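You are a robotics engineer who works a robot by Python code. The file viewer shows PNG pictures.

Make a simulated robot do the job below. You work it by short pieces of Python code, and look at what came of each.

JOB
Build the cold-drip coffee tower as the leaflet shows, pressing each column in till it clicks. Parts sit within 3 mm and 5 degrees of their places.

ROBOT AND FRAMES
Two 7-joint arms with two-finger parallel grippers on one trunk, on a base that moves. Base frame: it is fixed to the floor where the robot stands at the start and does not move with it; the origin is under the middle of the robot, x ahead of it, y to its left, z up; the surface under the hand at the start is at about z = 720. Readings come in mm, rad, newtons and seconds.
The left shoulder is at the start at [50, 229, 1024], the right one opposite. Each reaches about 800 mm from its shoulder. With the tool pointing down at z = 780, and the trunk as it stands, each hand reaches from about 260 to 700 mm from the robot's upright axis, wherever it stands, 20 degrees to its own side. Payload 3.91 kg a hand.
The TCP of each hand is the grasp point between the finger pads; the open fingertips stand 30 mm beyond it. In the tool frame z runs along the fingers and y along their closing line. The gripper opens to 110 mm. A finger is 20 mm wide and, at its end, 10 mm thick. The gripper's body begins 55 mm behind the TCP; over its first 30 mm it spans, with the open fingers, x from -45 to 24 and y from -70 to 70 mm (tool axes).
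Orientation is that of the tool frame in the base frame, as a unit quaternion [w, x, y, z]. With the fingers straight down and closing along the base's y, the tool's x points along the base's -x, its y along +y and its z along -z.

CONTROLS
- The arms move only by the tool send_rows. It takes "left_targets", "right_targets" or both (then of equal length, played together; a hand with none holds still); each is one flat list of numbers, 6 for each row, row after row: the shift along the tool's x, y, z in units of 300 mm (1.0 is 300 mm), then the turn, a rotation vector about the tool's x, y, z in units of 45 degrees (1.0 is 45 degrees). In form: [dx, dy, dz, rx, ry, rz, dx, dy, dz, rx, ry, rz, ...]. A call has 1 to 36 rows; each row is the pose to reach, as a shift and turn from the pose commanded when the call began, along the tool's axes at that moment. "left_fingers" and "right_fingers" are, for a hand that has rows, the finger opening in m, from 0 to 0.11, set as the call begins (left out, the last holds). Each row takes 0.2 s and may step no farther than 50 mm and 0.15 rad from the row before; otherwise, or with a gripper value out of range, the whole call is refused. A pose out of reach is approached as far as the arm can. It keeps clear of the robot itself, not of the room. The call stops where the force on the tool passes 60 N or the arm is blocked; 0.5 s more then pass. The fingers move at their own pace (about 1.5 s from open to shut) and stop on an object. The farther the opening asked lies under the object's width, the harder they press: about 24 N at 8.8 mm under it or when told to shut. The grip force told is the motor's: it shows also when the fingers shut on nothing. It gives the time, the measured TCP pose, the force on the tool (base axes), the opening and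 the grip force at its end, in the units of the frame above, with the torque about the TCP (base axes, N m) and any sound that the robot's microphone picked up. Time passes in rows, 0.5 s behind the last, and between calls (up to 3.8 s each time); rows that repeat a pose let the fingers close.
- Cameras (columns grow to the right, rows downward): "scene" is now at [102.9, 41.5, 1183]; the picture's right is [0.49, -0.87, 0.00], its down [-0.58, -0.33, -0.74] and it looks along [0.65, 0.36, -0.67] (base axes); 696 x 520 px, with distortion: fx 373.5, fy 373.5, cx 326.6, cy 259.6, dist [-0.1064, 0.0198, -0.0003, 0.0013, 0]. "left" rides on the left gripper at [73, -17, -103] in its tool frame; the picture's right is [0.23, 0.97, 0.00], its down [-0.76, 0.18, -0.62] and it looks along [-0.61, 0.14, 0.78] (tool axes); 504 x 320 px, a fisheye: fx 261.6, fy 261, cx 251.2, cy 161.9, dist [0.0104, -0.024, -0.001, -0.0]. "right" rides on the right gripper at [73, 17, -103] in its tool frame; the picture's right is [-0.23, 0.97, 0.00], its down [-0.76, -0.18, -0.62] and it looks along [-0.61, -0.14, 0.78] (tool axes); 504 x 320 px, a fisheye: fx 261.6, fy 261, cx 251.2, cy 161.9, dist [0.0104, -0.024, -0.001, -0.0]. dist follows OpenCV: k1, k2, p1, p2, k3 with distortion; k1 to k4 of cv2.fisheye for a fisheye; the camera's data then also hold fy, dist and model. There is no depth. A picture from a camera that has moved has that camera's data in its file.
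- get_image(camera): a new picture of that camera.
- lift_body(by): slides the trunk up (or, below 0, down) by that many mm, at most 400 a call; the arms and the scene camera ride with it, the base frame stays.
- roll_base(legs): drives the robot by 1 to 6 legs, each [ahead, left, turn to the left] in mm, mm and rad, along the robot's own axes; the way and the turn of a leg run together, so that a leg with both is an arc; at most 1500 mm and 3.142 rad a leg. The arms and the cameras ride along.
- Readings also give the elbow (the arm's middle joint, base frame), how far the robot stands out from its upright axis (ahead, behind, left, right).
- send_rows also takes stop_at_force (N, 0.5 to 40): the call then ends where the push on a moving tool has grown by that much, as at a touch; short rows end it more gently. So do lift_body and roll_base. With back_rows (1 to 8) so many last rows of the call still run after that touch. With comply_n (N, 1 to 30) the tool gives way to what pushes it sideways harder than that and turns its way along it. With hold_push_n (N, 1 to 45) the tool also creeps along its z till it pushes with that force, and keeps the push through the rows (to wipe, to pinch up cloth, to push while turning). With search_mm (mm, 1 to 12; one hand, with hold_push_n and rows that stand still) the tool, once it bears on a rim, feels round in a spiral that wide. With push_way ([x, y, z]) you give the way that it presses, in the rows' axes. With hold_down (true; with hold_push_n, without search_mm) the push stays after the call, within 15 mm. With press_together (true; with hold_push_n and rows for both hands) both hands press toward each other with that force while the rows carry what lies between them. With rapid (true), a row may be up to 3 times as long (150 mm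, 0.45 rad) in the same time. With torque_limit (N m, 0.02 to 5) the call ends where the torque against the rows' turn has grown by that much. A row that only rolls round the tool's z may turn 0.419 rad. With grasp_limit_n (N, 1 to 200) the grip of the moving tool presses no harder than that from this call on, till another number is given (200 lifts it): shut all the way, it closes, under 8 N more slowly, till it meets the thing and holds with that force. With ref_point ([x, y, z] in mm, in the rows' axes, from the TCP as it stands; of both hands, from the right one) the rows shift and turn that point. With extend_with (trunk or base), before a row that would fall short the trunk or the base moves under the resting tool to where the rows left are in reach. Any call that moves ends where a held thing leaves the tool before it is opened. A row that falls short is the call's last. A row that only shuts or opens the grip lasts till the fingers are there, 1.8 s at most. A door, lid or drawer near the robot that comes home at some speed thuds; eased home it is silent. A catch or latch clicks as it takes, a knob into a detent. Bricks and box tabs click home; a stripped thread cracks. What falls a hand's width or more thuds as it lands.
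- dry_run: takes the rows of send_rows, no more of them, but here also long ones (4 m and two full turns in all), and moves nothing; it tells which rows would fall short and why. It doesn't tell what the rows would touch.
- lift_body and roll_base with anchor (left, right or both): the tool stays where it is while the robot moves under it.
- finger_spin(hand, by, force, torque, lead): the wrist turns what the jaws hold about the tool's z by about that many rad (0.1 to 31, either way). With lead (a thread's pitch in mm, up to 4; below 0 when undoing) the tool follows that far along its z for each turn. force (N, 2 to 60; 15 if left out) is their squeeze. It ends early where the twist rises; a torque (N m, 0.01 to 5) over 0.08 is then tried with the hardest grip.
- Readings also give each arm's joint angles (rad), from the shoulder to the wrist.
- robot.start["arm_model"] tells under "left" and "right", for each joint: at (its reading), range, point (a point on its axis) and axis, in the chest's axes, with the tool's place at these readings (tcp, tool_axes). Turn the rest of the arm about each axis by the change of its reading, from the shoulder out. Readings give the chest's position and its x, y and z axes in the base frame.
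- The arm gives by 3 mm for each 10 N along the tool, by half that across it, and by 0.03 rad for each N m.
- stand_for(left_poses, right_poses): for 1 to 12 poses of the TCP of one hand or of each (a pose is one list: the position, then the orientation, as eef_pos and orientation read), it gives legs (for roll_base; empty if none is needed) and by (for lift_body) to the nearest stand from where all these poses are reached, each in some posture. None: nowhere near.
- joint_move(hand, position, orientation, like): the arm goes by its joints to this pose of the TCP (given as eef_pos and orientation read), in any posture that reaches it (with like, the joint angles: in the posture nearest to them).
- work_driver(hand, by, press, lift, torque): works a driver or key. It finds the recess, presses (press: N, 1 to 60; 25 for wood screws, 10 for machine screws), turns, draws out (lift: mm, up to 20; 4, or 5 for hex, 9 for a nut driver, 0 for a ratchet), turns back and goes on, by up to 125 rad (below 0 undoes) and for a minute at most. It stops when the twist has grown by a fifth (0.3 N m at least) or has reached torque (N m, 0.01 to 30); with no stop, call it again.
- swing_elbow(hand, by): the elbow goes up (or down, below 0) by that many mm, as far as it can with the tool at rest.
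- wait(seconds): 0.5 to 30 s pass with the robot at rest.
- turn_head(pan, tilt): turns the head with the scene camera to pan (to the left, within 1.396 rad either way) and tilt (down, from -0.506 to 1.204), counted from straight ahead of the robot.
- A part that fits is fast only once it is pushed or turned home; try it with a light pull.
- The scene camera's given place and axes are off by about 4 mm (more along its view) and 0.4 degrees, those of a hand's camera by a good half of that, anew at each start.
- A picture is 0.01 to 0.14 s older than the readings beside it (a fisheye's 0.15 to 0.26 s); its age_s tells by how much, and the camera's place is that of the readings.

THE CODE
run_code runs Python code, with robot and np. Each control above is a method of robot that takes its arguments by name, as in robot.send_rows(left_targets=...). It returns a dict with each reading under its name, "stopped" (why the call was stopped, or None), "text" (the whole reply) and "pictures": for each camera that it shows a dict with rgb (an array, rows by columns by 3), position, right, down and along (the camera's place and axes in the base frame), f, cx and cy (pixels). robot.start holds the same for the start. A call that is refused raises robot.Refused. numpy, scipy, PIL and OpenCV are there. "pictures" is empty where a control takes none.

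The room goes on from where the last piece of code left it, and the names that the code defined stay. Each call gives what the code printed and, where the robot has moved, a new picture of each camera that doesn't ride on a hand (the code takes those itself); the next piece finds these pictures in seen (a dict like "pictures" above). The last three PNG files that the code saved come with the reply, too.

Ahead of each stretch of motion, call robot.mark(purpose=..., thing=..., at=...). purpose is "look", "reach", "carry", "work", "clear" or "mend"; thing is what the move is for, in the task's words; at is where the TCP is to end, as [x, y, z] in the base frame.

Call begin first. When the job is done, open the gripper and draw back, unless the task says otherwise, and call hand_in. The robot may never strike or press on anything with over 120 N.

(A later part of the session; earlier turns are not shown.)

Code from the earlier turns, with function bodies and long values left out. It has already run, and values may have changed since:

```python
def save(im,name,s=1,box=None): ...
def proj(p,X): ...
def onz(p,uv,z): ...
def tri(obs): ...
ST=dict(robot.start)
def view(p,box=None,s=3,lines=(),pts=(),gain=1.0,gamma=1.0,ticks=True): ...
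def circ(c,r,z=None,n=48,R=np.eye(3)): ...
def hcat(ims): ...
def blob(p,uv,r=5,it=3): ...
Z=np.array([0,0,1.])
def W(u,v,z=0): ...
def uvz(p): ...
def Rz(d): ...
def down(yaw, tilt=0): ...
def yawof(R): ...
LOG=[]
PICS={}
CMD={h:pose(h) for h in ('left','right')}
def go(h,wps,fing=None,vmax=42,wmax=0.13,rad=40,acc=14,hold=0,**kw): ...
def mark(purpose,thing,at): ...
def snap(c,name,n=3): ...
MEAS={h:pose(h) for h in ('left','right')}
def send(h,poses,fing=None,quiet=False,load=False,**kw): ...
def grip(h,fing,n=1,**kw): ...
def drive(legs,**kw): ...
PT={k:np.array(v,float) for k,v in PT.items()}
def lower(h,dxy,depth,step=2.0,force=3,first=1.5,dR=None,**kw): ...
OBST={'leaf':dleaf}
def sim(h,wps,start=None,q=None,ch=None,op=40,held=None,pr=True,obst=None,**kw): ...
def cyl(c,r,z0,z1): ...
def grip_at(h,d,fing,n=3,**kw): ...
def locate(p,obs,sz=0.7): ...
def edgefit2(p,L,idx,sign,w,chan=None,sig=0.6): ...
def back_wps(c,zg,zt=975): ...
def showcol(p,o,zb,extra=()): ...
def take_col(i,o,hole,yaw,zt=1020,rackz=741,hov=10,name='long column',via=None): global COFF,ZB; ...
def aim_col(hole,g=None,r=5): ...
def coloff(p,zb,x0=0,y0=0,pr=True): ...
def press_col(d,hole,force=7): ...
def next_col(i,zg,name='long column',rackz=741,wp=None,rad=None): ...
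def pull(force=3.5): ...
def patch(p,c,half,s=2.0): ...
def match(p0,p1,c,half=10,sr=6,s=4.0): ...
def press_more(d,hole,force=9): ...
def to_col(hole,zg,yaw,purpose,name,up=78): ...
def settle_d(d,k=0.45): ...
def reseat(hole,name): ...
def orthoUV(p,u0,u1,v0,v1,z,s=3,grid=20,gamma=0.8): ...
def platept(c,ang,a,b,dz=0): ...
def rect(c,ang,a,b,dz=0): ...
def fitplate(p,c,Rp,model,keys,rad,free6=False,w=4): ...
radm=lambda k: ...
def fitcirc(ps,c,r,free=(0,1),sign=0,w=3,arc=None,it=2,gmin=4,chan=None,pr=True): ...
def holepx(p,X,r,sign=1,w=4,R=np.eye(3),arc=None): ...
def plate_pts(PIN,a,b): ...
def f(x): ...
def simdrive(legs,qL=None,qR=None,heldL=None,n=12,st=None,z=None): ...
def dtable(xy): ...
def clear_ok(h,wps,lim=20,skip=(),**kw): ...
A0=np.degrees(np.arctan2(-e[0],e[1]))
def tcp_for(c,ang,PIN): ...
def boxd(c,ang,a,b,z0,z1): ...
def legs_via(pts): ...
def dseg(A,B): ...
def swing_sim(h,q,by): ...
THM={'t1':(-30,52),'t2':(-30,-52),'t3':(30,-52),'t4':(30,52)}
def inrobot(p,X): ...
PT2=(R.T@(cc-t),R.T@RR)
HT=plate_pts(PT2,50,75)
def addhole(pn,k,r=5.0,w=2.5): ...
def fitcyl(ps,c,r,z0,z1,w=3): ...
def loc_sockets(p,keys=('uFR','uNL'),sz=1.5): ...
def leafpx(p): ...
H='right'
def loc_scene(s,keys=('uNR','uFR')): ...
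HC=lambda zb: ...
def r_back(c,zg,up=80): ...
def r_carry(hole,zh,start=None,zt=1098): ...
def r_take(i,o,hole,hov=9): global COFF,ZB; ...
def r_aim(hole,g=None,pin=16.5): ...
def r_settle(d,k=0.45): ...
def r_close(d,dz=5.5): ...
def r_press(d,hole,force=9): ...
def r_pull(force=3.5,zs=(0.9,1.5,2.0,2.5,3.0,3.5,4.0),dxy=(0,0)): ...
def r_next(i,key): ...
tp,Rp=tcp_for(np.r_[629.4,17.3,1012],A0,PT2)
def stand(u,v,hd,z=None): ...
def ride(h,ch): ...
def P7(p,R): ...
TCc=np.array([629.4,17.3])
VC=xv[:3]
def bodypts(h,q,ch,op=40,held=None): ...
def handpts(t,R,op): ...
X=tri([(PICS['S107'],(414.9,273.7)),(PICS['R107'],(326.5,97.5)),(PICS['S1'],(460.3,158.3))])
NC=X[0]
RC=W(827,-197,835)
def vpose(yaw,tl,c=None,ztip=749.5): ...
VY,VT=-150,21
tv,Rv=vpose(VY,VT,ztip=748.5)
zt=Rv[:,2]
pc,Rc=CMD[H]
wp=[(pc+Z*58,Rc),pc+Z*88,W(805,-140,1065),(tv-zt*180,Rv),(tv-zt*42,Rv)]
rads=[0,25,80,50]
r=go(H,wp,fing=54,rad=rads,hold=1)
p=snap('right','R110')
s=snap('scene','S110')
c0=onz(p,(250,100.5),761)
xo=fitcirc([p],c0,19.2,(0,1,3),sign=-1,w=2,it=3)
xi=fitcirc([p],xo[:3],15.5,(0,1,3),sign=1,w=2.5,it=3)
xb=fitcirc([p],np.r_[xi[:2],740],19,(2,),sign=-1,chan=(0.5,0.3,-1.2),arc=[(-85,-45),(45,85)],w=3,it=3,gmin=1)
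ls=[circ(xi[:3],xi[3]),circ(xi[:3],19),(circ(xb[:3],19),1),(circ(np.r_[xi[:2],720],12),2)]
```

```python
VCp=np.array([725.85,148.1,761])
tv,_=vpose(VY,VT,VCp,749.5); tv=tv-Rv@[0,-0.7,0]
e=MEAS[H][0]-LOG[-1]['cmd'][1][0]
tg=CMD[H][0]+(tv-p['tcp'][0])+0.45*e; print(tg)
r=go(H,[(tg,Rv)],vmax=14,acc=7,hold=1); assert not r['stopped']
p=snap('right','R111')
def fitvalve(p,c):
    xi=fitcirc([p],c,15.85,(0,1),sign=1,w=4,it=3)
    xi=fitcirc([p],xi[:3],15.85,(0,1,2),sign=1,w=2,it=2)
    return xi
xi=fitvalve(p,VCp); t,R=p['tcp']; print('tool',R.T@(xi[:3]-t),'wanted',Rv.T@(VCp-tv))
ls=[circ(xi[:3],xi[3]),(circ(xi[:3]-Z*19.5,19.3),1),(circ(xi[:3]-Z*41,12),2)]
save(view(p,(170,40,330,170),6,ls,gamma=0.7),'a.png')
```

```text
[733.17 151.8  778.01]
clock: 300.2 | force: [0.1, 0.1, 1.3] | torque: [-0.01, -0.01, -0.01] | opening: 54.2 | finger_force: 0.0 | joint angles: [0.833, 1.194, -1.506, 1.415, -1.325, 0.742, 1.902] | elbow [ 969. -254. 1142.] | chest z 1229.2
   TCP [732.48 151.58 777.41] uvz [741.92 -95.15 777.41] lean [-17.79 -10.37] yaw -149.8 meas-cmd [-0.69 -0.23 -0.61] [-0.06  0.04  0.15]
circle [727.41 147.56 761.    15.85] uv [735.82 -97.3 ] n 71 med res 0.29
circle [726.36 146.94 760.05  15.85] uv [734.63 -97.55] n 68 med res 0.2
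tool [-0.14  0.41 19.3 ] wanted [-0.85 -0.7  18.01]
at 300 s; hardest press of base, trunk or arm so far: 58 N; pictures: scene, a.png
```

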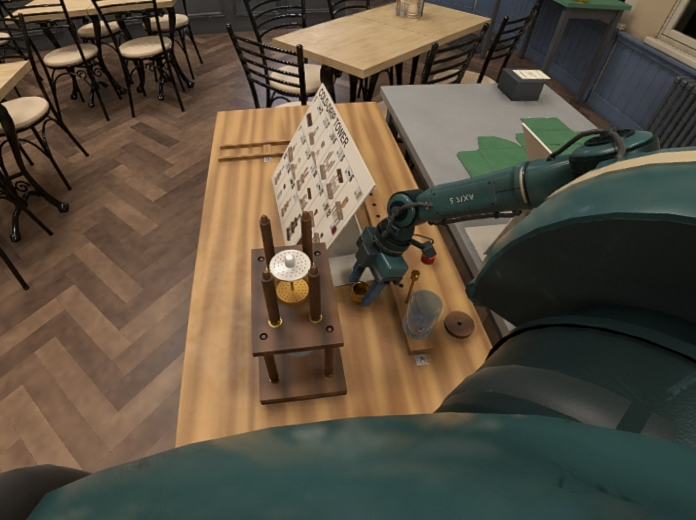

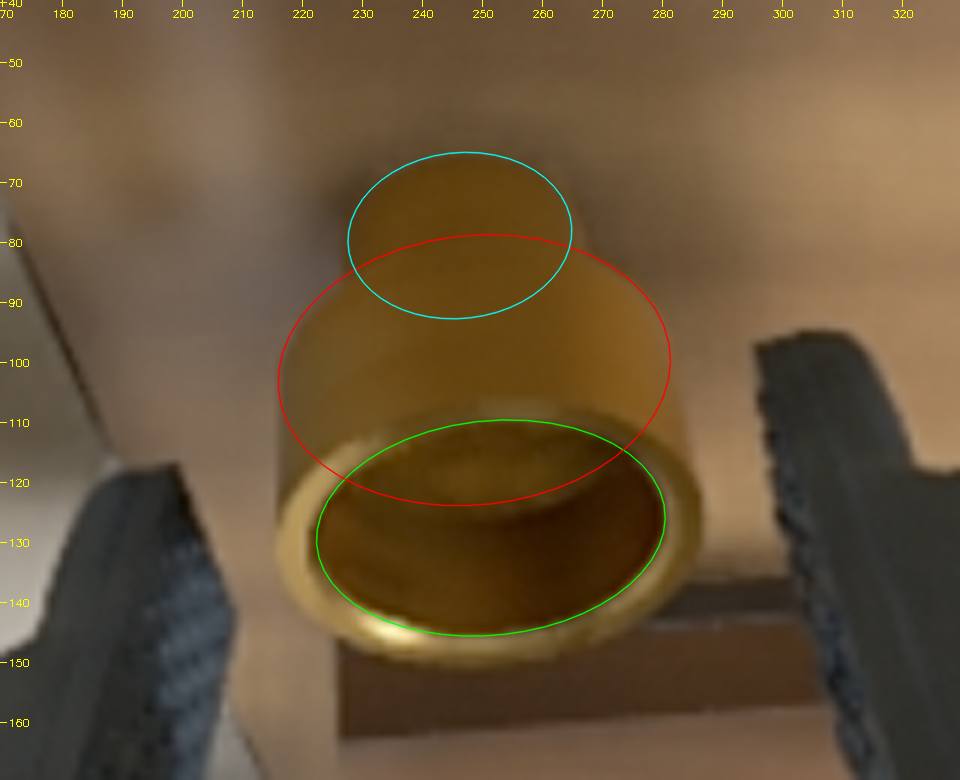

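```python
grip_at(H,Rv@[0,0.9,0],0)
assert 35<ST['right_opening']<41
g=snap('right','R112'); xi=fitvalve(g,xi[:3]); t,R=g['tcp']
VIN=(R.T@(xi[:3]-t),R.T.copy()); print('valve top in tool',VIN[0],'TCP over valve bottom',MEAS[H][0][2]-720)
OBST.pop('valve')
HV=([VIN[0]+VIN[1]@[0,0,-z] for z in (8,16,28)],19)
pc,Rc=CMD[H]; zt=Rc[:,2]
wp=[(pc+Z*8-zt*10,Rc),(pc-zt*180+Z*8,Rc),W(815,-110,1085),(W(735,-150,1115),down(-115,VT))]
rads=[8,50,70]
assert clear_ok(H,wp,15,skip=('held-table',),op=38,held=HV,rad=rads)
mark('carry','valve',W(735,-150,1115))
r=go(H,wp,rad=rads,hold=1); assert not r['stopped']
p=snap('right','R113'); s=snap('scene','S113')
def valvelines(p):
    t,R=p['tcp']; c=t+R@VIN[0]; A=R@VIN[1]
    return [circ(c,15.85,R=A),(circ(c-A[:,2]*19.5,19.3,R=A),1),(circ(c-A[:,2]*40.5,12,R=A),2)]
save(hcat([view(g,(200,50,300,160),6,valvelines(g),gamma=0.7),view(p,(200,50,300,160),6,valvelines(p),gamma=0.7)]),'a.png'); save(view(p,None,2.5,gamma=0.8),'b.png')
```

```text
clock: 301.3 | force: [0.6, 0.1, 0.0] | mean force: [-0.14, 0.14, -0.01] | torque: [0.03, -0.02, -0.01] | opening: 37.8 | finger_force: 23.8 | joint angles: [0.833, 1.197, -1.508, 1.421, -1.328, 0.738, 1.906] | elbow [ 968. -257. 1142.] | chest z 1229.2
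   TCP [731.97 150.22 777.67] uvz [741.   -96.27 777.67] lean [-17.81 -10.37] yaw -149.8 meas-cmd [-1.42 -0.72 -0.14] [-0.04  0.04  0.1 ]
circle [724.99 146.47 760.05  15.85] uv [733.18 -97.54] n 68 med res 0.2
circle [725.72 146.8  760.65  15.85] uv [733.98 -97.47] n 68 med res 0.11
valve top in tool [-0.06 -0.75 18.02] TCP over valve bottom 57.67091526556226
dry 13 every row is in reach
   clearance [('body-needle', (19, 0)), ('wrist-leaf', (21, 0)), ('body-leaf', (22, 4)), ('cam-needle', (26, 0))] joint margin [1.65 0.95 1.06 0.63 1.53 0.29 1.06]
clock: 304.4 | force: [0.4, -0.1, -1.4] | torque: [-0.01, -0.01, 0.02] | opening: 37.8 | finger_force: 23.5 | joint angles: [1.241, 1.447, -1.004, 1.88, -1.168, 1.738, 1.819] | elbow [1012. -282. 1222.] | chest z 1229.2
   TCP [ 744.44   97.54 1116.71] uvz [ 735.64 -150.14 1116.71] lean [ -8.47 -18.82] yaw -115.0 meas-cmd [0.65 0.07 1.71] [-0.23 -0.22  0.02]
at 304 s; hardest press of base, trunk or arm so far: 58 N; pictures: scene, a.png, b.png
```

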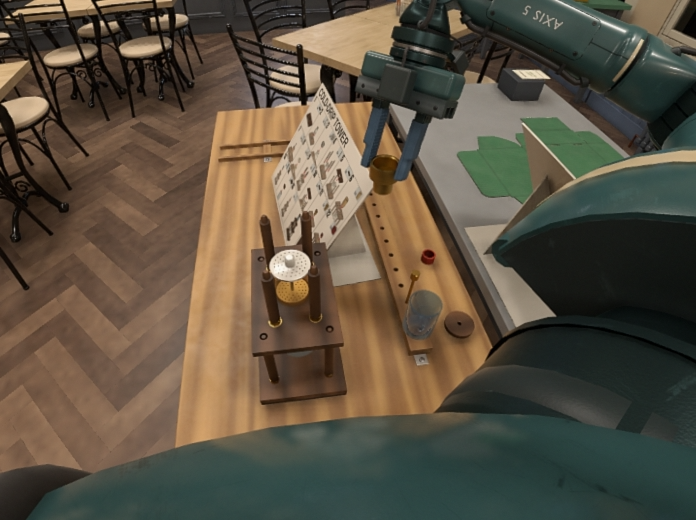

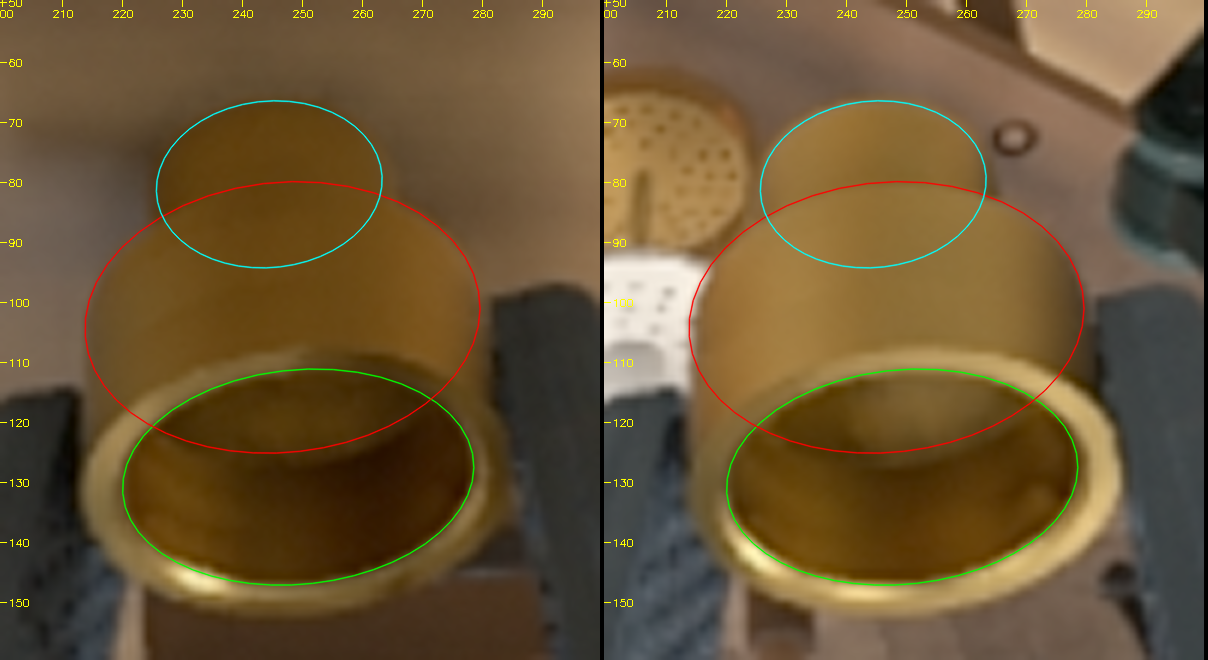

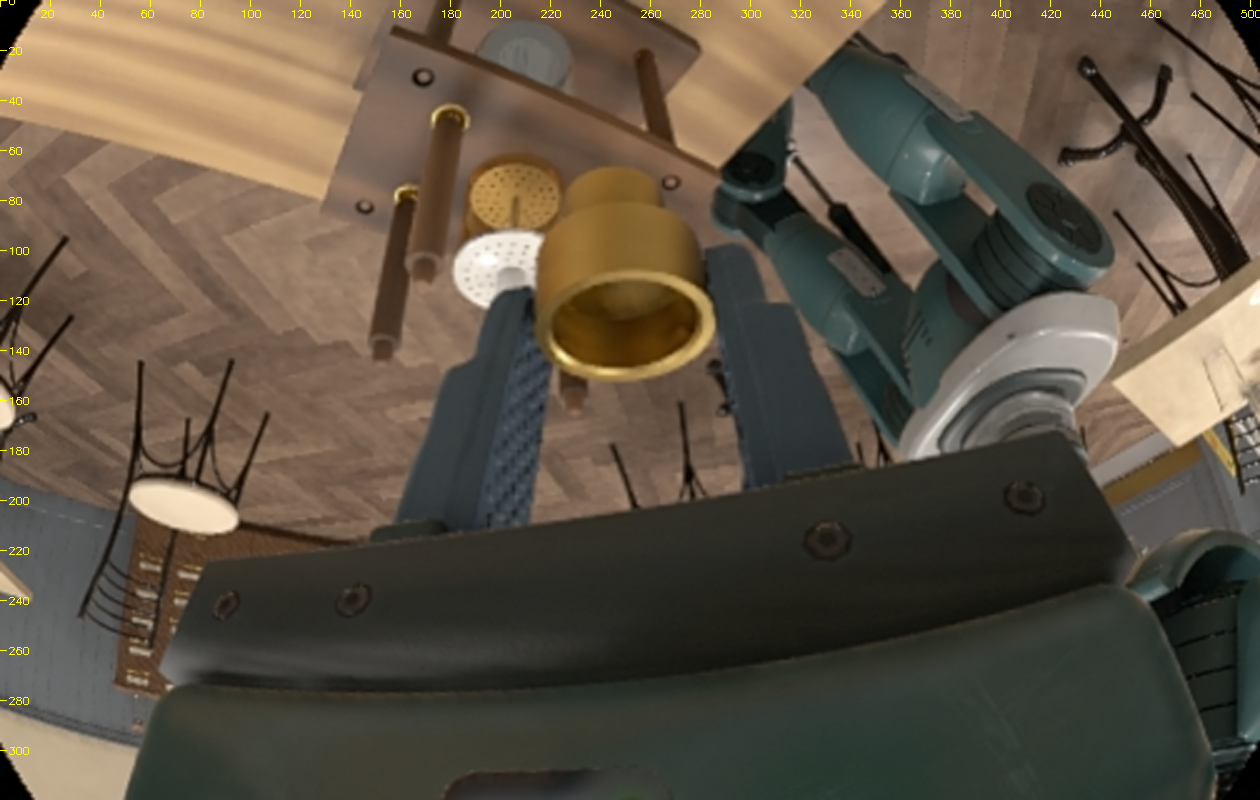

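```python
x0,y0,h0=ST['robot x, y, heading']
ls=[np.linspace([x0,y0,0],[x0,y0,1200],20),(circ(np.array([x0,y0,0]),330),1),(np.linspace(W(300,-392,720),W(980,-392,720),20),2),(np.linspace(W(300,-392,0),W(980,-392,0),20),3)]
save(view(p,None,2.5,ls,pts=[MEAS['left'][0],np.array(ST['left_elbow'])],gamma=0.7),'a.png')
l=snap('left','L100'); save(view(l,None,2.5,ls,gamma=0.7),'b.png')
print(ST['stands out'])
for tgt in ((635,-665,114),(625,-662,112)):
    lg=legs_via([tgt]); print(lg); ch=simdrive(lg,heldL=HT)
    print(uvz(ride('right',ch)[0]))
for l_ in LOG:
    pass
print([ (round(l_['clock']),np.round(uvz(l_['robot x, y, heading'][:2])[:2]).tolist(),round(np.degrees(l_['robot x, y, heading'][2]))) for i,l_ in enumerate(LOG) if i and 'robot x, y, heading' in l_ and np.abs(np.array(l_['robot x, y, heading'])-LOG[i-1].get('robot x, y, heading',l_['robot x, y, heading'])).max()>3])
```

```text
[431.0, 295.0, 552.0, 595.0]
[[-24.48916168783646, -14.861865482579907, -0.4603246527264644]]
drive [('r.fing-board2', 83), ('r.fing-uFL', 102), ('r.elbow-board2', 104), ('r.body-board2', 116), ('l.held-uNR', 118)] 
    [(613, -647, 140, 254), (618, -649, 136, 257), (622, -652, 131, 260), (626, -655, 126, 263), (630, -659, 121, 267), (633, -663, 116, 271), (635, -665, 114, 273)]
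[ 968.89 -273.26 1116.25]
[[-18.378966738333137, -6.552187510297076, -0.49523123776635103]]
drive [('r.fing-board2', 81), ('r.fing-uFL', 102), ('r.elbow-board2', 104), ('l.held-uNR', 112), ('r.body-board2', 115)] 
    [(613, -647, 140, 254), (616, -649, 135, 257), (619, -651, 130, 259), (621, -654, 125, 262), (623, -657, 120, 265), (624, -660, 115, 268), (625, -662, 112, 270)]
[ 972.36 -282.15 1116.25]
[(17, [163.0, -8.0], -30), (23, [94.0, -8.0], -30), (144, [97.0, 372.0], -30), (158, [130.0, 199.0], -60), (204, [613.0, -647.0], 140)]
at 304 s; hardest press of base, trunk or arm so far: 58 N; pictures: a.png, b.png
```

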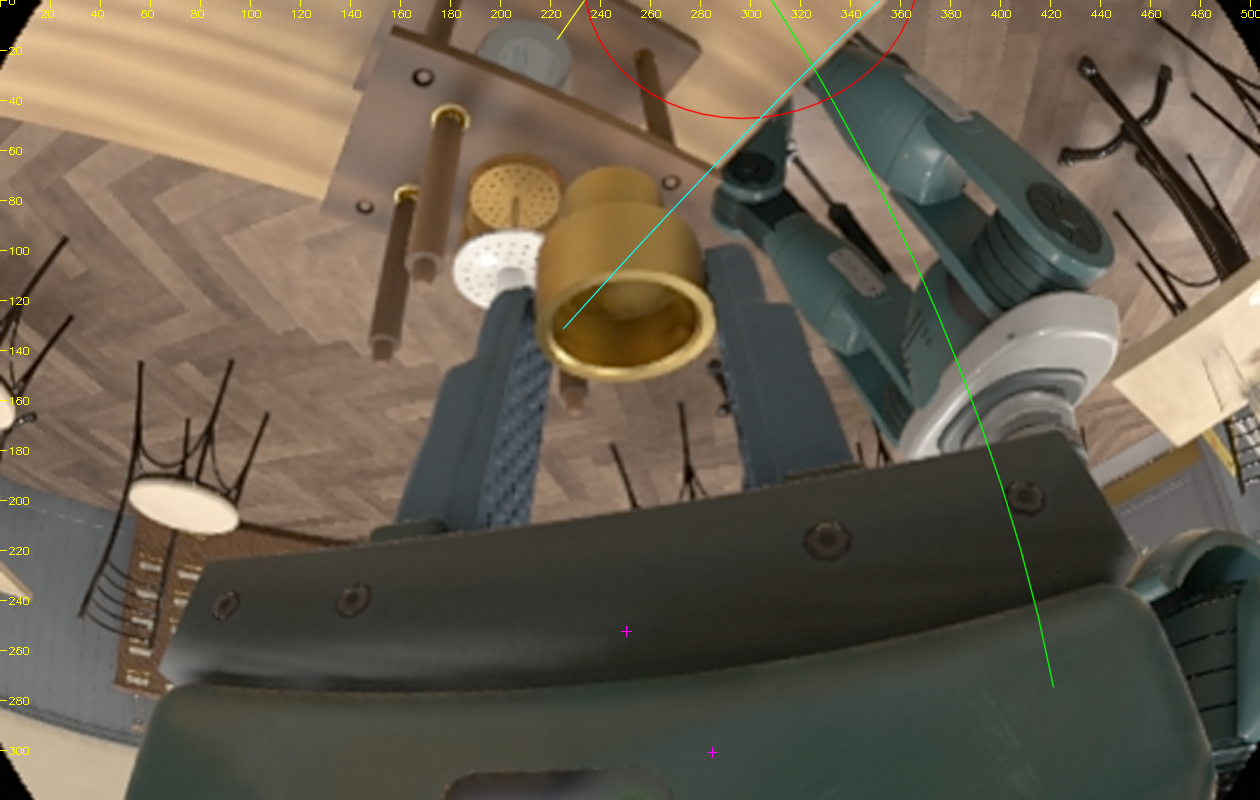

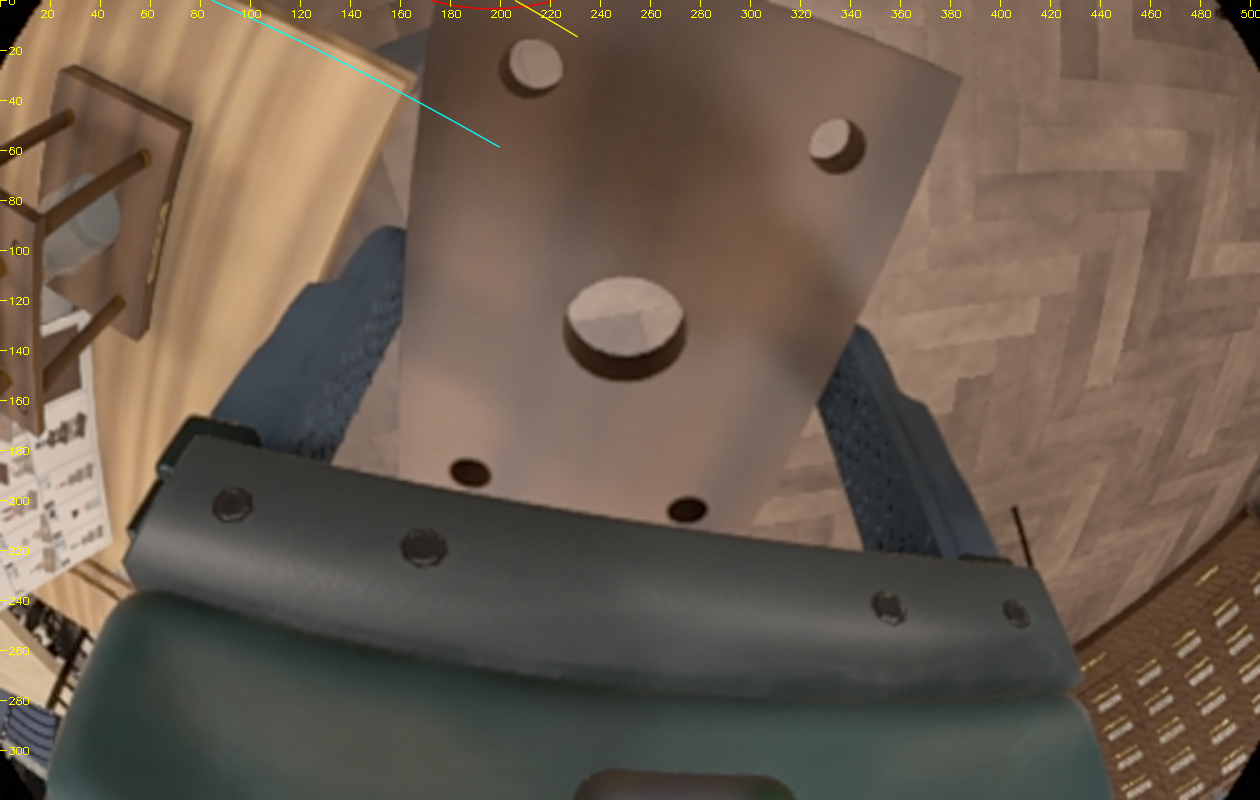

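```python
STAND2=tuple(ST['robot x, y, heading'])
lg=legs_via([(625,-660,112)])
mark('carry','top shelf',tp)
r=drive(lg); print(r['stopped'], ST['robot x, y, heading'])
s=snap('scene','S114'); p=snap('right','R114'); l=snap('left','L114')
KU=('uNL','uNR','uFL','uFR')
ls=[circ(PT[k]+Z*104,7.5) for k in KU]+[(circ(PT[k]+Z*115.5,3),1) for k in KU]+[(circ(PT[k],9.6),2) for k in KU]
ims=[]
for q in (s,p,l):
    uv=proj(q,np.r_[TCc,960]); print(uv)
    if 0<uv[0]<q['rgb'].shape[1] and 0<uv[1]<q['rgb'].shape[0]: ims.append(view(q,(uv[0]-70,uv[1]-80,uv[0]+70,uv[1]+80),4,ls,gamma=0.7))
save(hcat(ims),'a.png')
```

```text
clock: 306.4 | force: [0.4, -0.2, 0.0] | torque: [0.0, 0.0, 0.0] | opening: 99.1 | finger_force: 24.2 | joint angles: [1.333, 1.052, -1.251, 2.297, 1.562, -1.733, 1.042] | elbow [ 120. -480. 1194.] | chest z 1228.9
   left TCP [ 476.19 -199.82 1052.48] [ 385.19 -343.97 1052.48] robot uv [ 625.51 -662.75    0.  ]
None [807.2, -423.0, 1.971]
[122.59 310.13]
[179.37 186.08]
[ 70.55 192.43]
at 306 s; hardest press of base, trunk or arm so far: 58 N; pictures: scene, a.png
```

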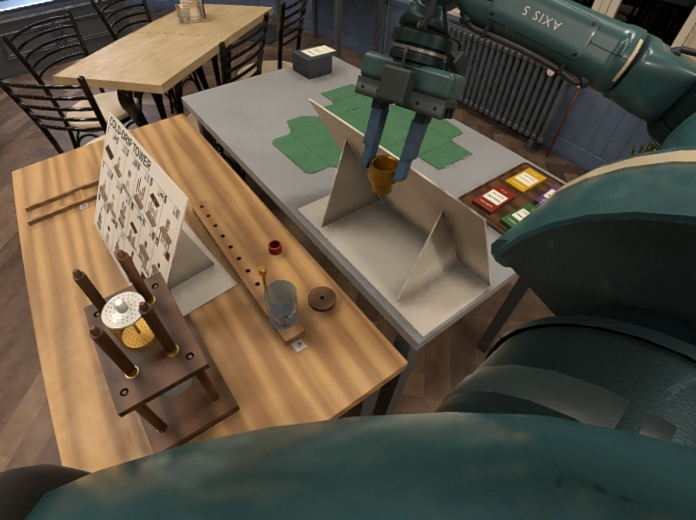

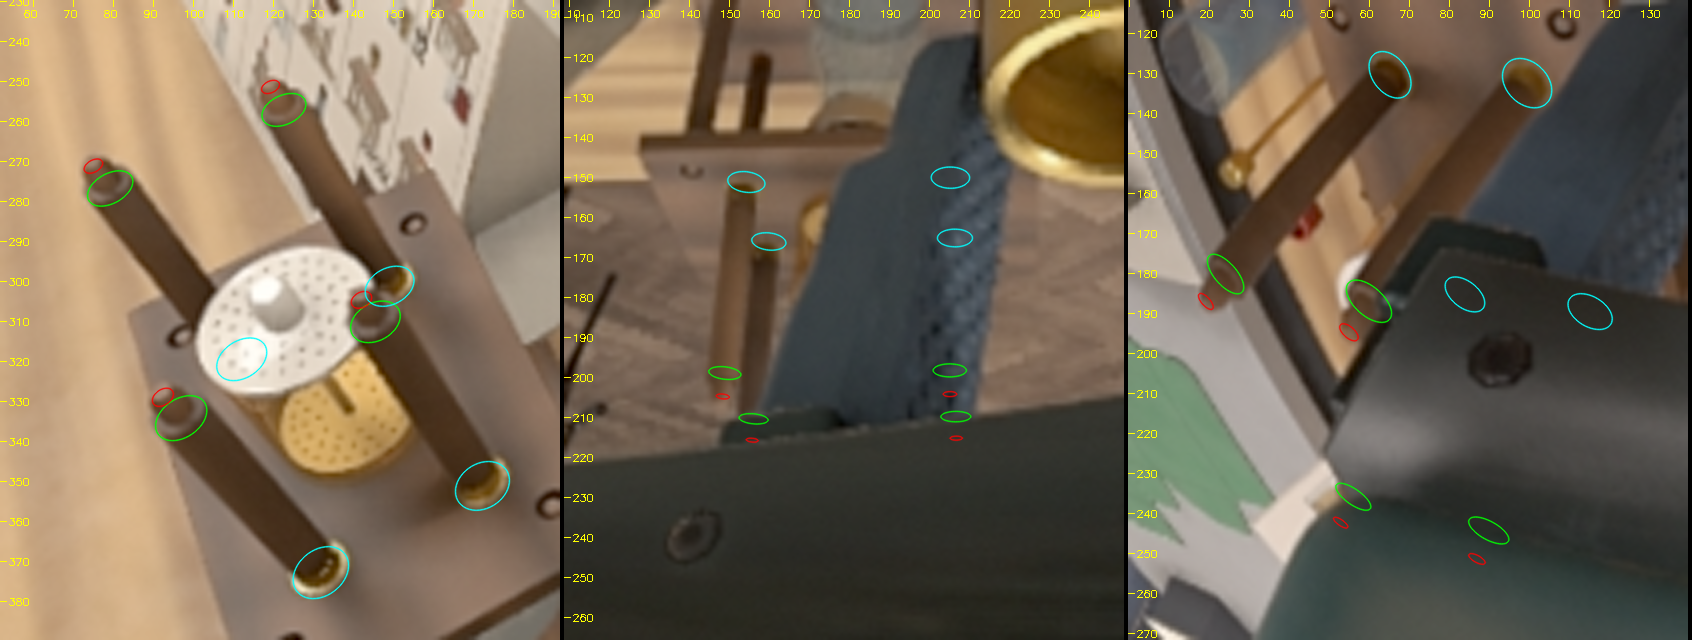

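```python
ctr=np.mean([PT[k] for k in KU],0); ctr[2]=1012
tp,Rp=tcp_for(ctr,A0,PT2)
pl,Rl=CMD['left']; y0=yawof(Rl)
mid=pl+(tp-pl)*0.5; mid[2]=1068
wp=[(mid,down((y0+yawof(Rp))/2)),(np.r_[tp[:2],1070],Rp),(tp+Z*19,Rp)]
rads=[60,12]
ok=clear_ok('left',wp,3,op=99,held=HT,rad=rads,wmax=0.14); assert ok
mark('carry','top shelf',tp)
r=go('left',wp,rad=rads,hold=1,wmax=0.14); assert not r['stopped']
s=snap('scene','S115'); p=snap('right','R115'); l=snap('left','L115')
def shelflines(l):
    t,R=l['tcp']; c=t+R@PT2[0]; A=R@PT2[1]
    return [(circ(c+A@np.r_[THM[k],0],5.5,R=A),3) for k in ('t1','t2','t3','t4')]
ls=[circ(PT[k]+Z*104,7.5) for k in KU]+[(circ(PT[k]+Z*115.5,3),1) for k in KU]
save(view(l,(140,0,400,230),5,ls+shelflines(l),gamma=0.7),'a.png')
save(hcat([view(s,(40,220,200,390),5,ls+shelflines(l),gamma=0.7),view(p,(120,130,240,230),6,ls,gamma=0.7)]),'b.png')
print(THM)
```

```text
dry 25 every row is in reach
   clearance [('held-uNL', (12, 24)), ('held-uNR', (12, 24)), ('held-uFL', (12, 24)), ('held-uFR', (12, 24))] joint margin [1.46 0.58 1.15 0.22 1.3  0.23 1.04]
clock: 311.8 | force: [0.0, -0.1, -1.9] | torque: [0.02, 0.01, -0.02] | opening: 99.1 | finger_force: 23.7 | joint angles: [1.477, 0.175, -1.403, 1.426, 1.449, -1.707, -1.967] | elbow [ 340. -325. 1203.] | chest z 1228.4
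   TCP [ 630.47   19.02 1051.01] uvz [ 602.31 -187.28 1051.01] lean [-0.29  0.25] yaw -70.5 meas-cmd [0.5  1.69 0.68] [ 0.01  0.1  -0.08]
{'t1': (-30, 52), 't2': (-30, -52), 't3': (30, -52), 't4': (30, 52)}
at 312 s; hardest press of base, trunk or arm so far: 58 N; pictures: scene, a.png, b.png
```

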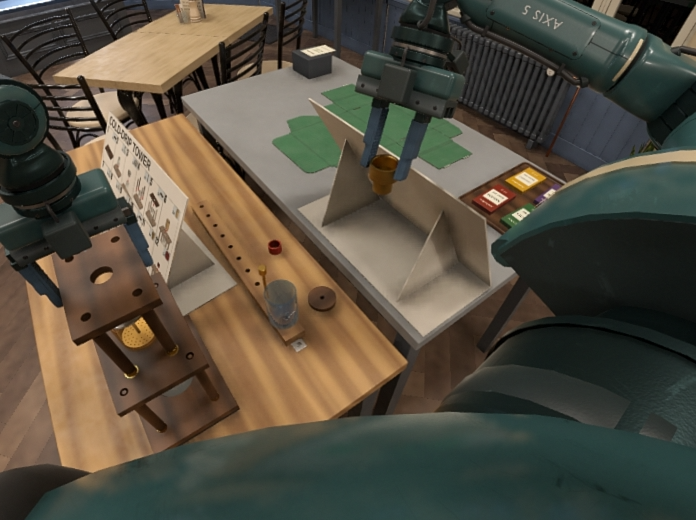

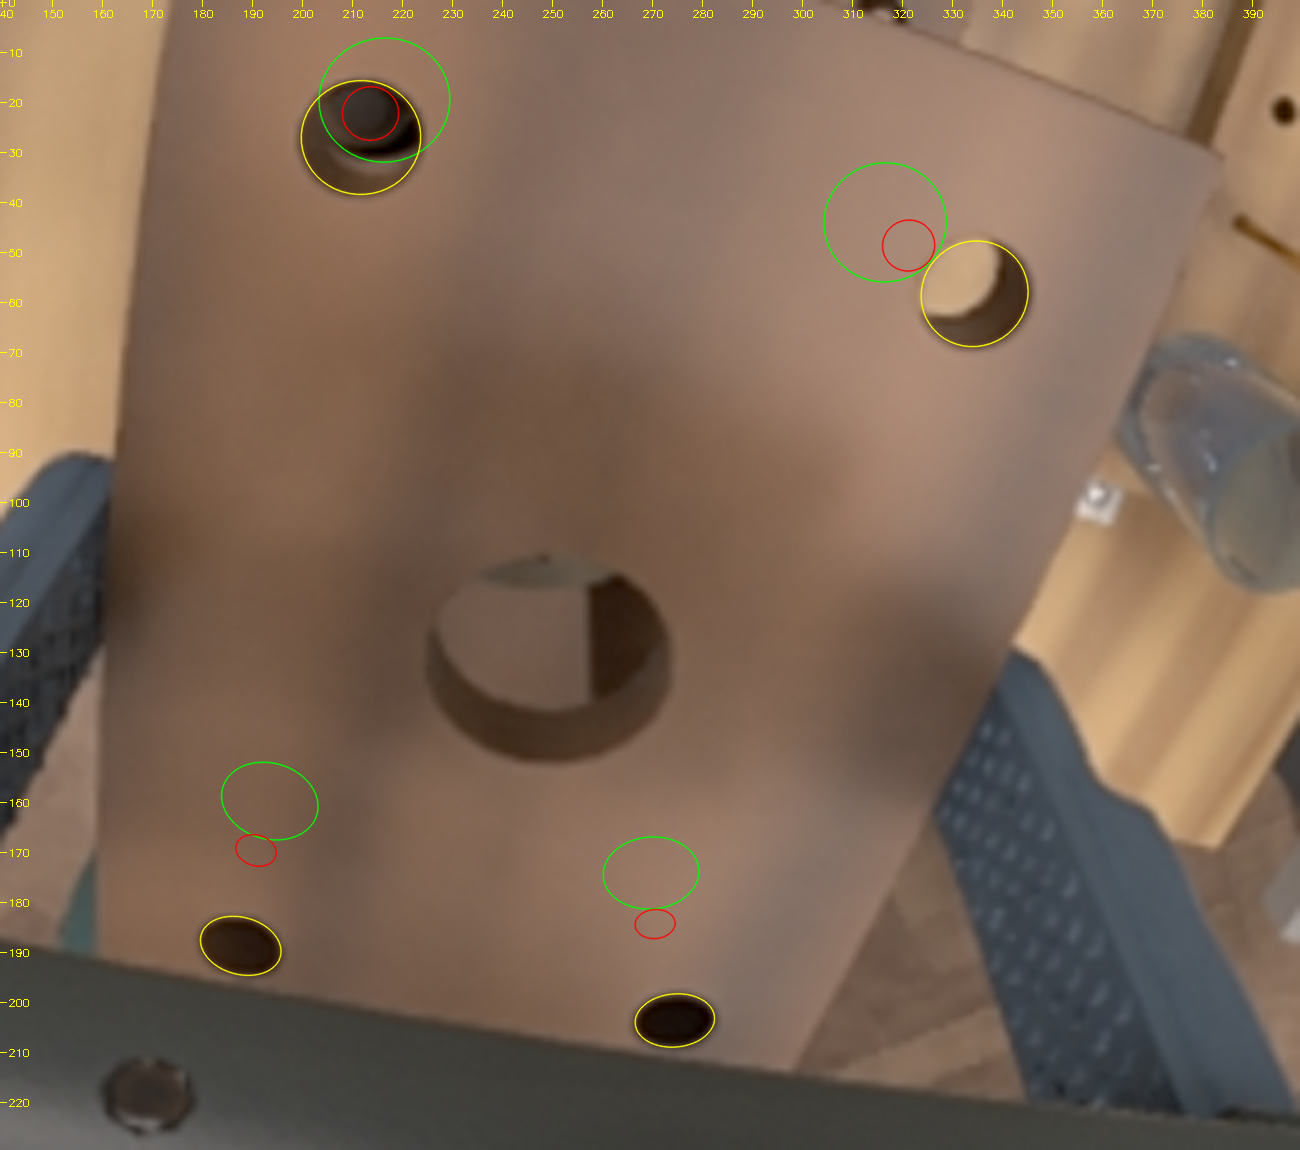

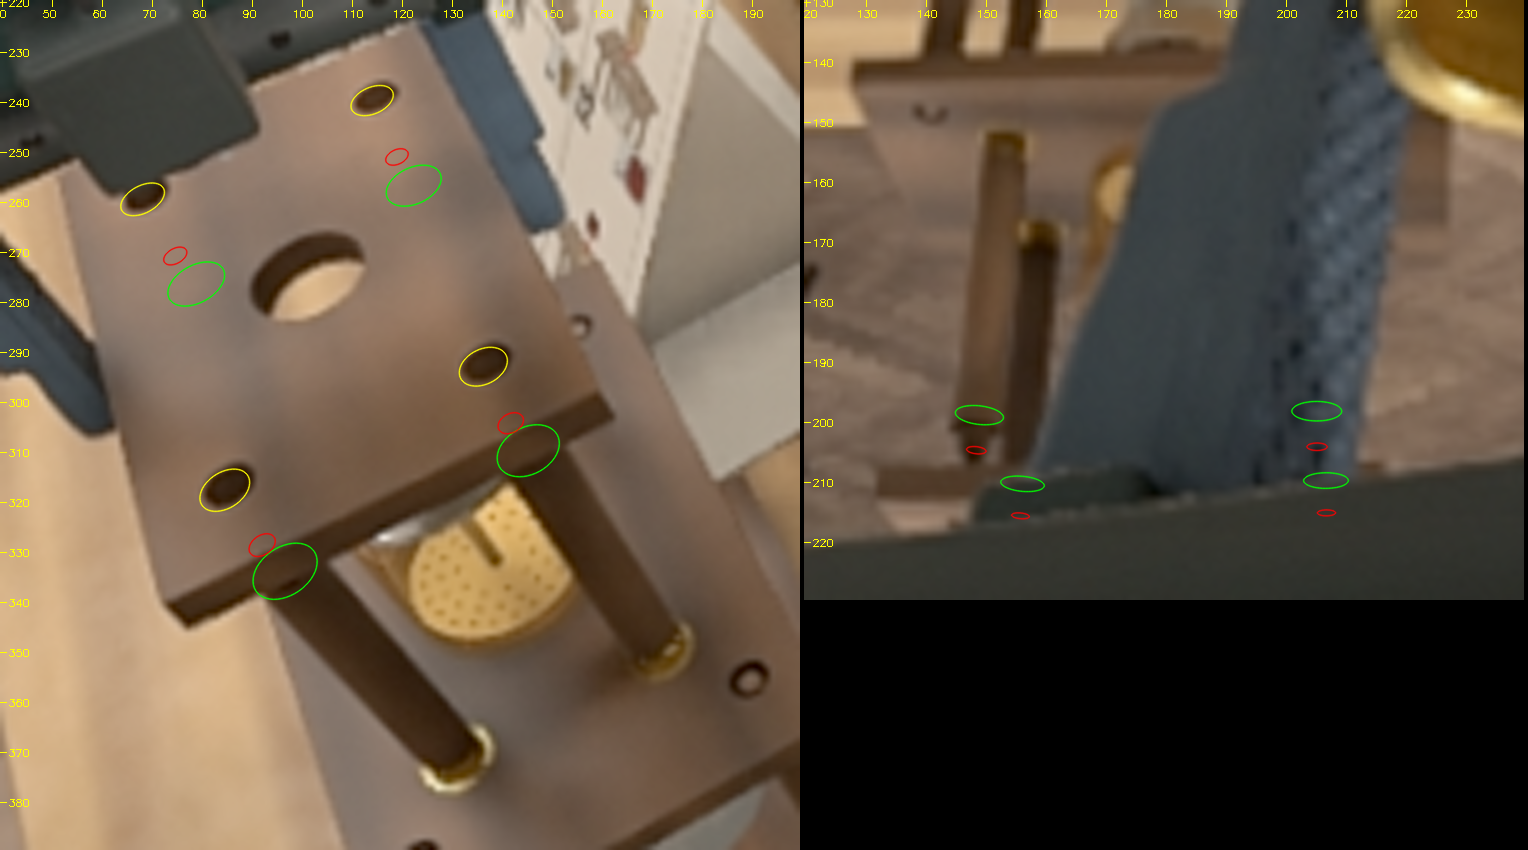

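```python
s0=PICS['S114']
def pin_sh(s0):
    return np.array([fitcirc([s0],PT[k]+Z*104,7.3,(0,1),sign=0,w=1.8,it=3,pr=False)[:3] for k in KU])
def pose2d(P):
    M=np.array([[-30,52],[-30,-52],[30,52],[30,-52]],float); c=P[:,:2].mean(0); Q=P[:,:2]-c
    a=np.arctan2((M[:,0]*Q[:,1]-M[:,1]*Q[:,0]).sum(),(M*Q).sum()); res=Q-M@Rz(np.degrees(a))[:2,:2].T
    return c,np.degrees(a),res.round(1).tolist()
# register s to s0 by the middle shelf's holes
mh=[np.r_[TCc+Rz(A0)[:2,:2]@[48*a,75*b],896] for a,b in ((1,-1),(-1,-1))]
u0=[blob(s0,proj(s0,m),5) for m in mh]; u1=[blob(s,proj(s,m),5) for m in mh]; print(np.array(u1)-u0)
Xs=[onz(s0,u,896) for u in u0]; locate(s,list(zip(Xs,u1)))
P0=pin_sh(s0); print('pins',pose2d(P0))
t,R=l['tcp']; c=t+R@PT2[0]; A=R@PT2[1]; print('shelf by hand',c,np.degrees(np.arctan2(A[1,0],A[0,0])),np.degrees(A[:2,2]))
P1=np.array([fitcirc([s],c+A@np.r_[THM[k],0],5.5,(0,1),sign=1,w=2.5,it=3,pr=False)[:3] for k in ('t1','t2','t4','t3')]); print('holes',pose2d(P1))
pt=fitcirc([l],PT['uNL']+Z*115.5,3,(0,1),sign=-1,w=3,it=3,gmin=1); pt2=fitcirc([l],PT['uNL']+Z*104,4.6,(0,1),sign=1,w=3,it=3,gmin=2,arc=(100,260))
print('hole t1',c+A@np.r_[THM['t1'],-12], 'PT',PT['uNL'])
save(hcat([view(l,(195,8,230,45),18,[circ(pt[:3],3),(circ(pt2[:3],4.6),1),(circ(c+A@np.r_[THM['t1'],-12],5.5),3)],gain=2,gamma=0.8),view(l,(195,8,230,45),18,[],gain=2,gamma=0.8)]),'a.png')
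save(view(s0,(60,240,170,350),9,[circ(x,7.3) for x in P0]+[(circ(x+Z*11.5,3),1) for x in P0],gamma=0.7),'b.png')
```

```text
[[-0.04 -0.34]
 [-0.16 -0.13]]
locate dp [-0.19  0.07 -0.15] res [-0.01  0.08  0.01 -0.07]
pins (array([628.9 ,  19.06]), np.float64(19.065367720913862), [[-0.6, -0.1], [-0.1, -0.3], [0.7, 0.2], [0.0, 0.3]])
shelf by hand [ 631.22   18.5  1031.59] 19.278833544766727 [ 0.1  -0.01]
holes (array([631.97,  19.36]), np.float64(19.249223171748884), [[0.1, -0.1], [0.1, 0.1], [0.0, -0.1], [-0.2, 0.1]])
circle [ 583.27   55.15 1011.28    3.  ] uv [ 569.45 -137.75] n 63 med res 0.32
circle [582.72  55.5  999.78   4.6 ] uv [ 569.04 -137.24] n 29 med res 0.09
hole t1 [ 585.71   57.68 1019.68] PT [584.38  56.32 895.78]
at 312 s; hardest press of base, trunk or arm so far: 58 N; pictures: a.png, b.png
```

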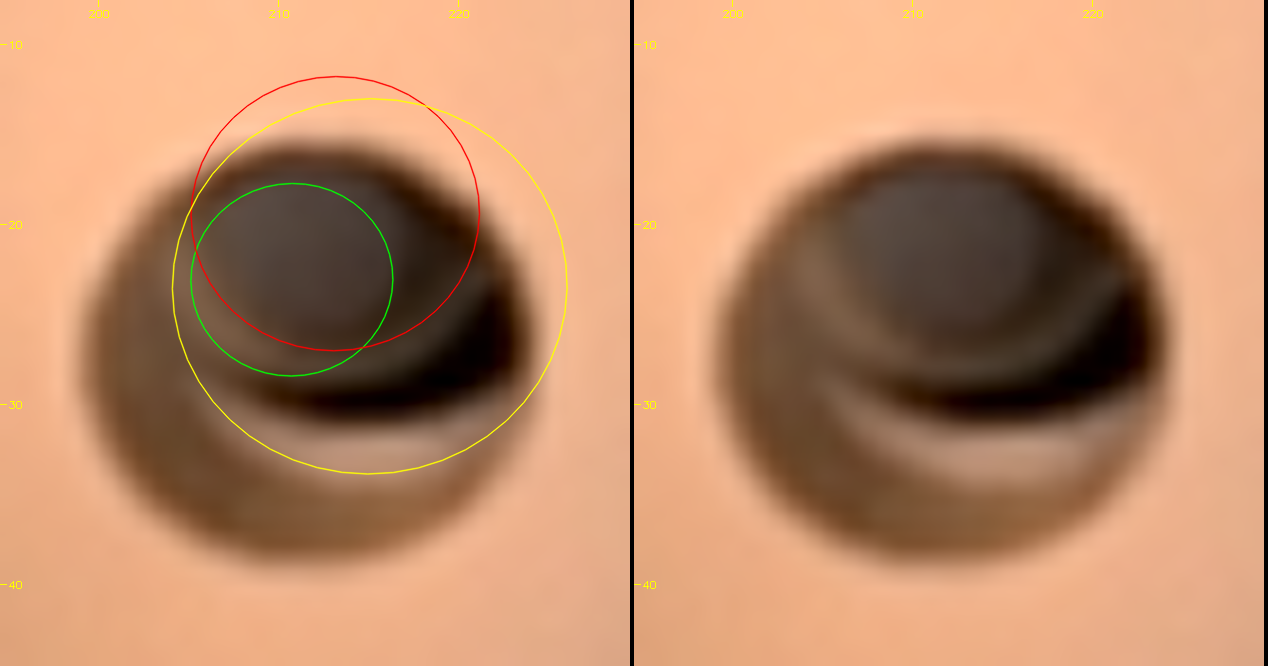

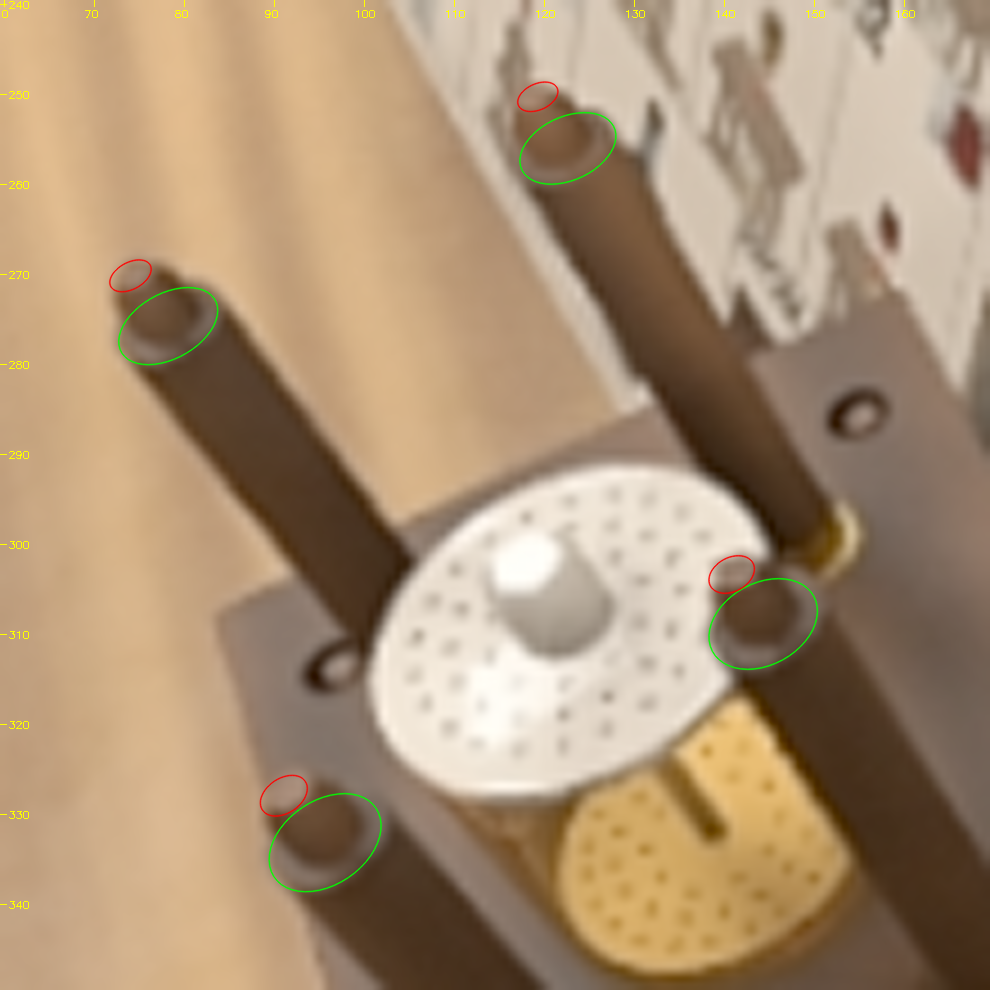

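```python
pl,Rl=CMD['left']; Rn=Rz(-0.1)@Rl; dxy=np.array([-2.35,-0.4])
r=send('left',[(pl+np.r_[dxy,-2.2],Rn),(pl+np.r_[dxy,-5],Rn),(pl+np.r_[dxy,-5],Rn)])
def shelf_check():
    global s,l
    s=snap('scene','S116'); l=snap('left','L116')
    u1=[blob(s,proj(s,m),5) for m in mh]; locate(s,list(zip(Xs,u1)))
    t,R=l['tcp']; c=t+R@PT2[0]; A=R@PT2[1]; print('shelf by hand',c,np.degrees(np.arctan2(A[1,0],A[0,0])),np.degrees(A[:2,2]))
    P1=np.array([fitcirc([s],c+A@np.r_[THM[k],0],5.5,(0,1),sign=1,w=2.5,it=3,pr=False)[:3] for k in ('t1','t2','t4','t3')]); print('holes',pose2d(P1),'pins',pose2d(P0)[:2])
    h1=c+A@np.r_[THM['t1'],-12]; h4=c+A@np.r_[THM['t4'],-12]
    ls=[circ(np.r_[h1[:2],1011.3],3),circ(np.r_[h4[:2],1011.3],3),(circ(np.r_[h1[:2],1008],4.6),1),(circ(np.r_[h4[:2],1008],4.6),1)]
    save(hcat([view(l,(195,8,230,45),14,ls,gain=2,gamma=0.8),view(l,(195,8,230,45),14,[],gain=2.5,gamma=0.8),view(l,(315,40,350,77),14,ls,gain=1.5,gamma=0.8)]),'a.png')
shelf_check()
```

```text
clock: 312.5 | force: [0.5, 0.9, -0.8] | torque: [-0.03, 0.0, 0.02] | opening: 99.1 | finger_force: 24.1 | joint angles: [1.468, 0.185, -1.407, 1.431, 1.443, -1.7, -1.97] | elbow [ 332. -327. 1200.] | chest z 1228.4
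   TCP [ 627.97   17.78 1046.06] uvz [ 599.54 -187.64 1046.06] lean [-0.2   0.32] yaw -70.4 meas-cmd [0.1  0.01 0.38] [ 0.07 -0.03  0.2 ]
locate dp [-0.2   0.08 -0.02] res [ 0.02  0.05 -0.02 -0.05]
shelf by hand [ 627.95   17.34 1026.88] 19.423468854095148 [ 0.02 -0.07]
holes (array([628.55,  18.86]), np.float64(19.36829252652338), [[0.2, -0.2], [0.0, 0.3], [-0.0, -0.2], [-0.2, 0.2]]) pins (array([628.9 ,  19.06]), np.float64(19.065367720913862))
at 313 s; hardest press of base, trunk or arm so far: 58 N; pictures: scene, a.png
```

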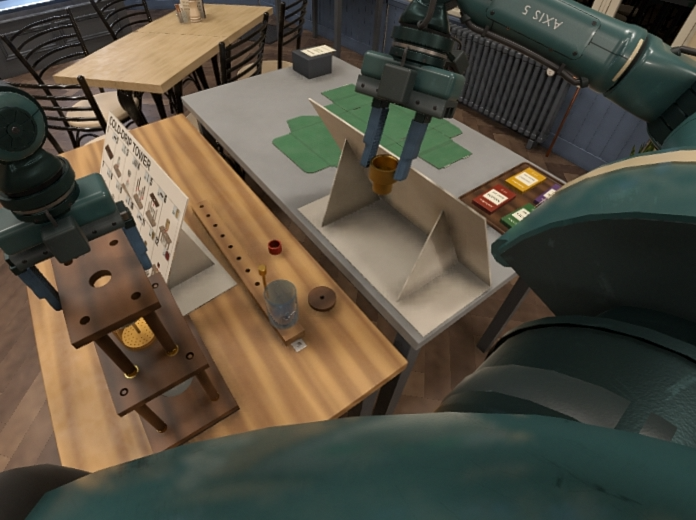

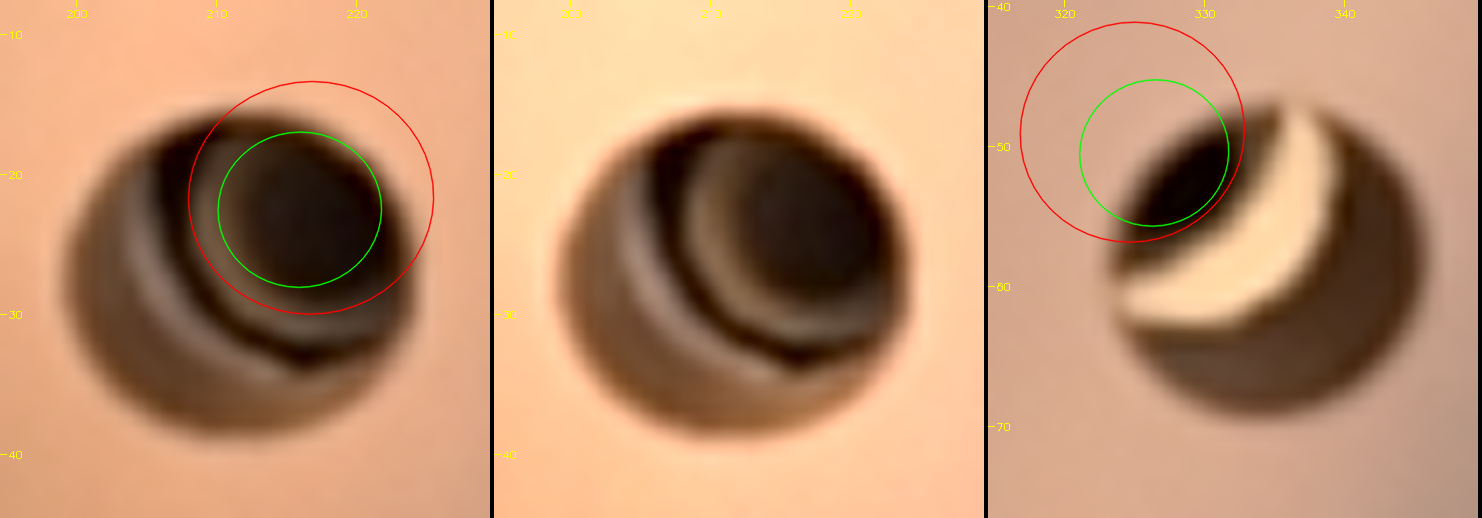

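```python
z0=MEAS['left'][0][2]
r=lower('left',[0.5,0.05],21,step=2.3,force=7,first=1.5,dR=Rz(-0.15))
print('went down',z0-MEAS['left'][0][2])
shelf_check()
p=snap('right','R116')
save(view(l,(140,0,400,230),5,[],gamma=0.7),'b.png')
save(hcat([view(s,(40,220,200,390),5,[],gamma=0.7),view(p,(120,130,240,230),6,[],gamma=0.7)]),'c.png')
```

```text
clock: 315.0 | force: [0.3, 0.6, -0.2] | torque: [-0.04, -0.02, -0.04] | opening: 99.1 | finger_force: 23.9 | joint angles: [1.445, 0.187, -1.417, 1.433, 1.424, -1.679, -1.981] | stopped in row 10 (left hand): the force on the tool changed by as much as was asked; the commanded pose now lies on the row's line, as far along as the tool got | elbow [ 333. -326. 1192.] | chest z 1228.4
   TCP [ 628.52   17.8  1033.01] uvz [ 600.07 -187.79 1033.01] lean [-0.07  0.21] yaw -70.9 meas-cmd [ 0.12 -0.02  8.21] [-0.06 -0.16 -0.21]
went down 13.043455754068873
locate dp [-0.15  0.05 -0.12] res [-0.01  0.07  0.01 -0.06]
shelf by hand [ 628.6    17.45 1013.59] 18.924549567285112 [-0.11  0.04]
holes (array([629.67,  18.2 ]), np.float64(19.010415864214124), [[0.2, -0.2], [-0.0, 0.1], [-0.1, -0.0], [-0.1, 0.1]]) pins (array([628.9 ,  19.06]), np.float64(19.065367720913862))
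at 315 s; hardest press of base, trunk or arm so far: 58 N; pictures: scene, a.png, b.png, c.png
```

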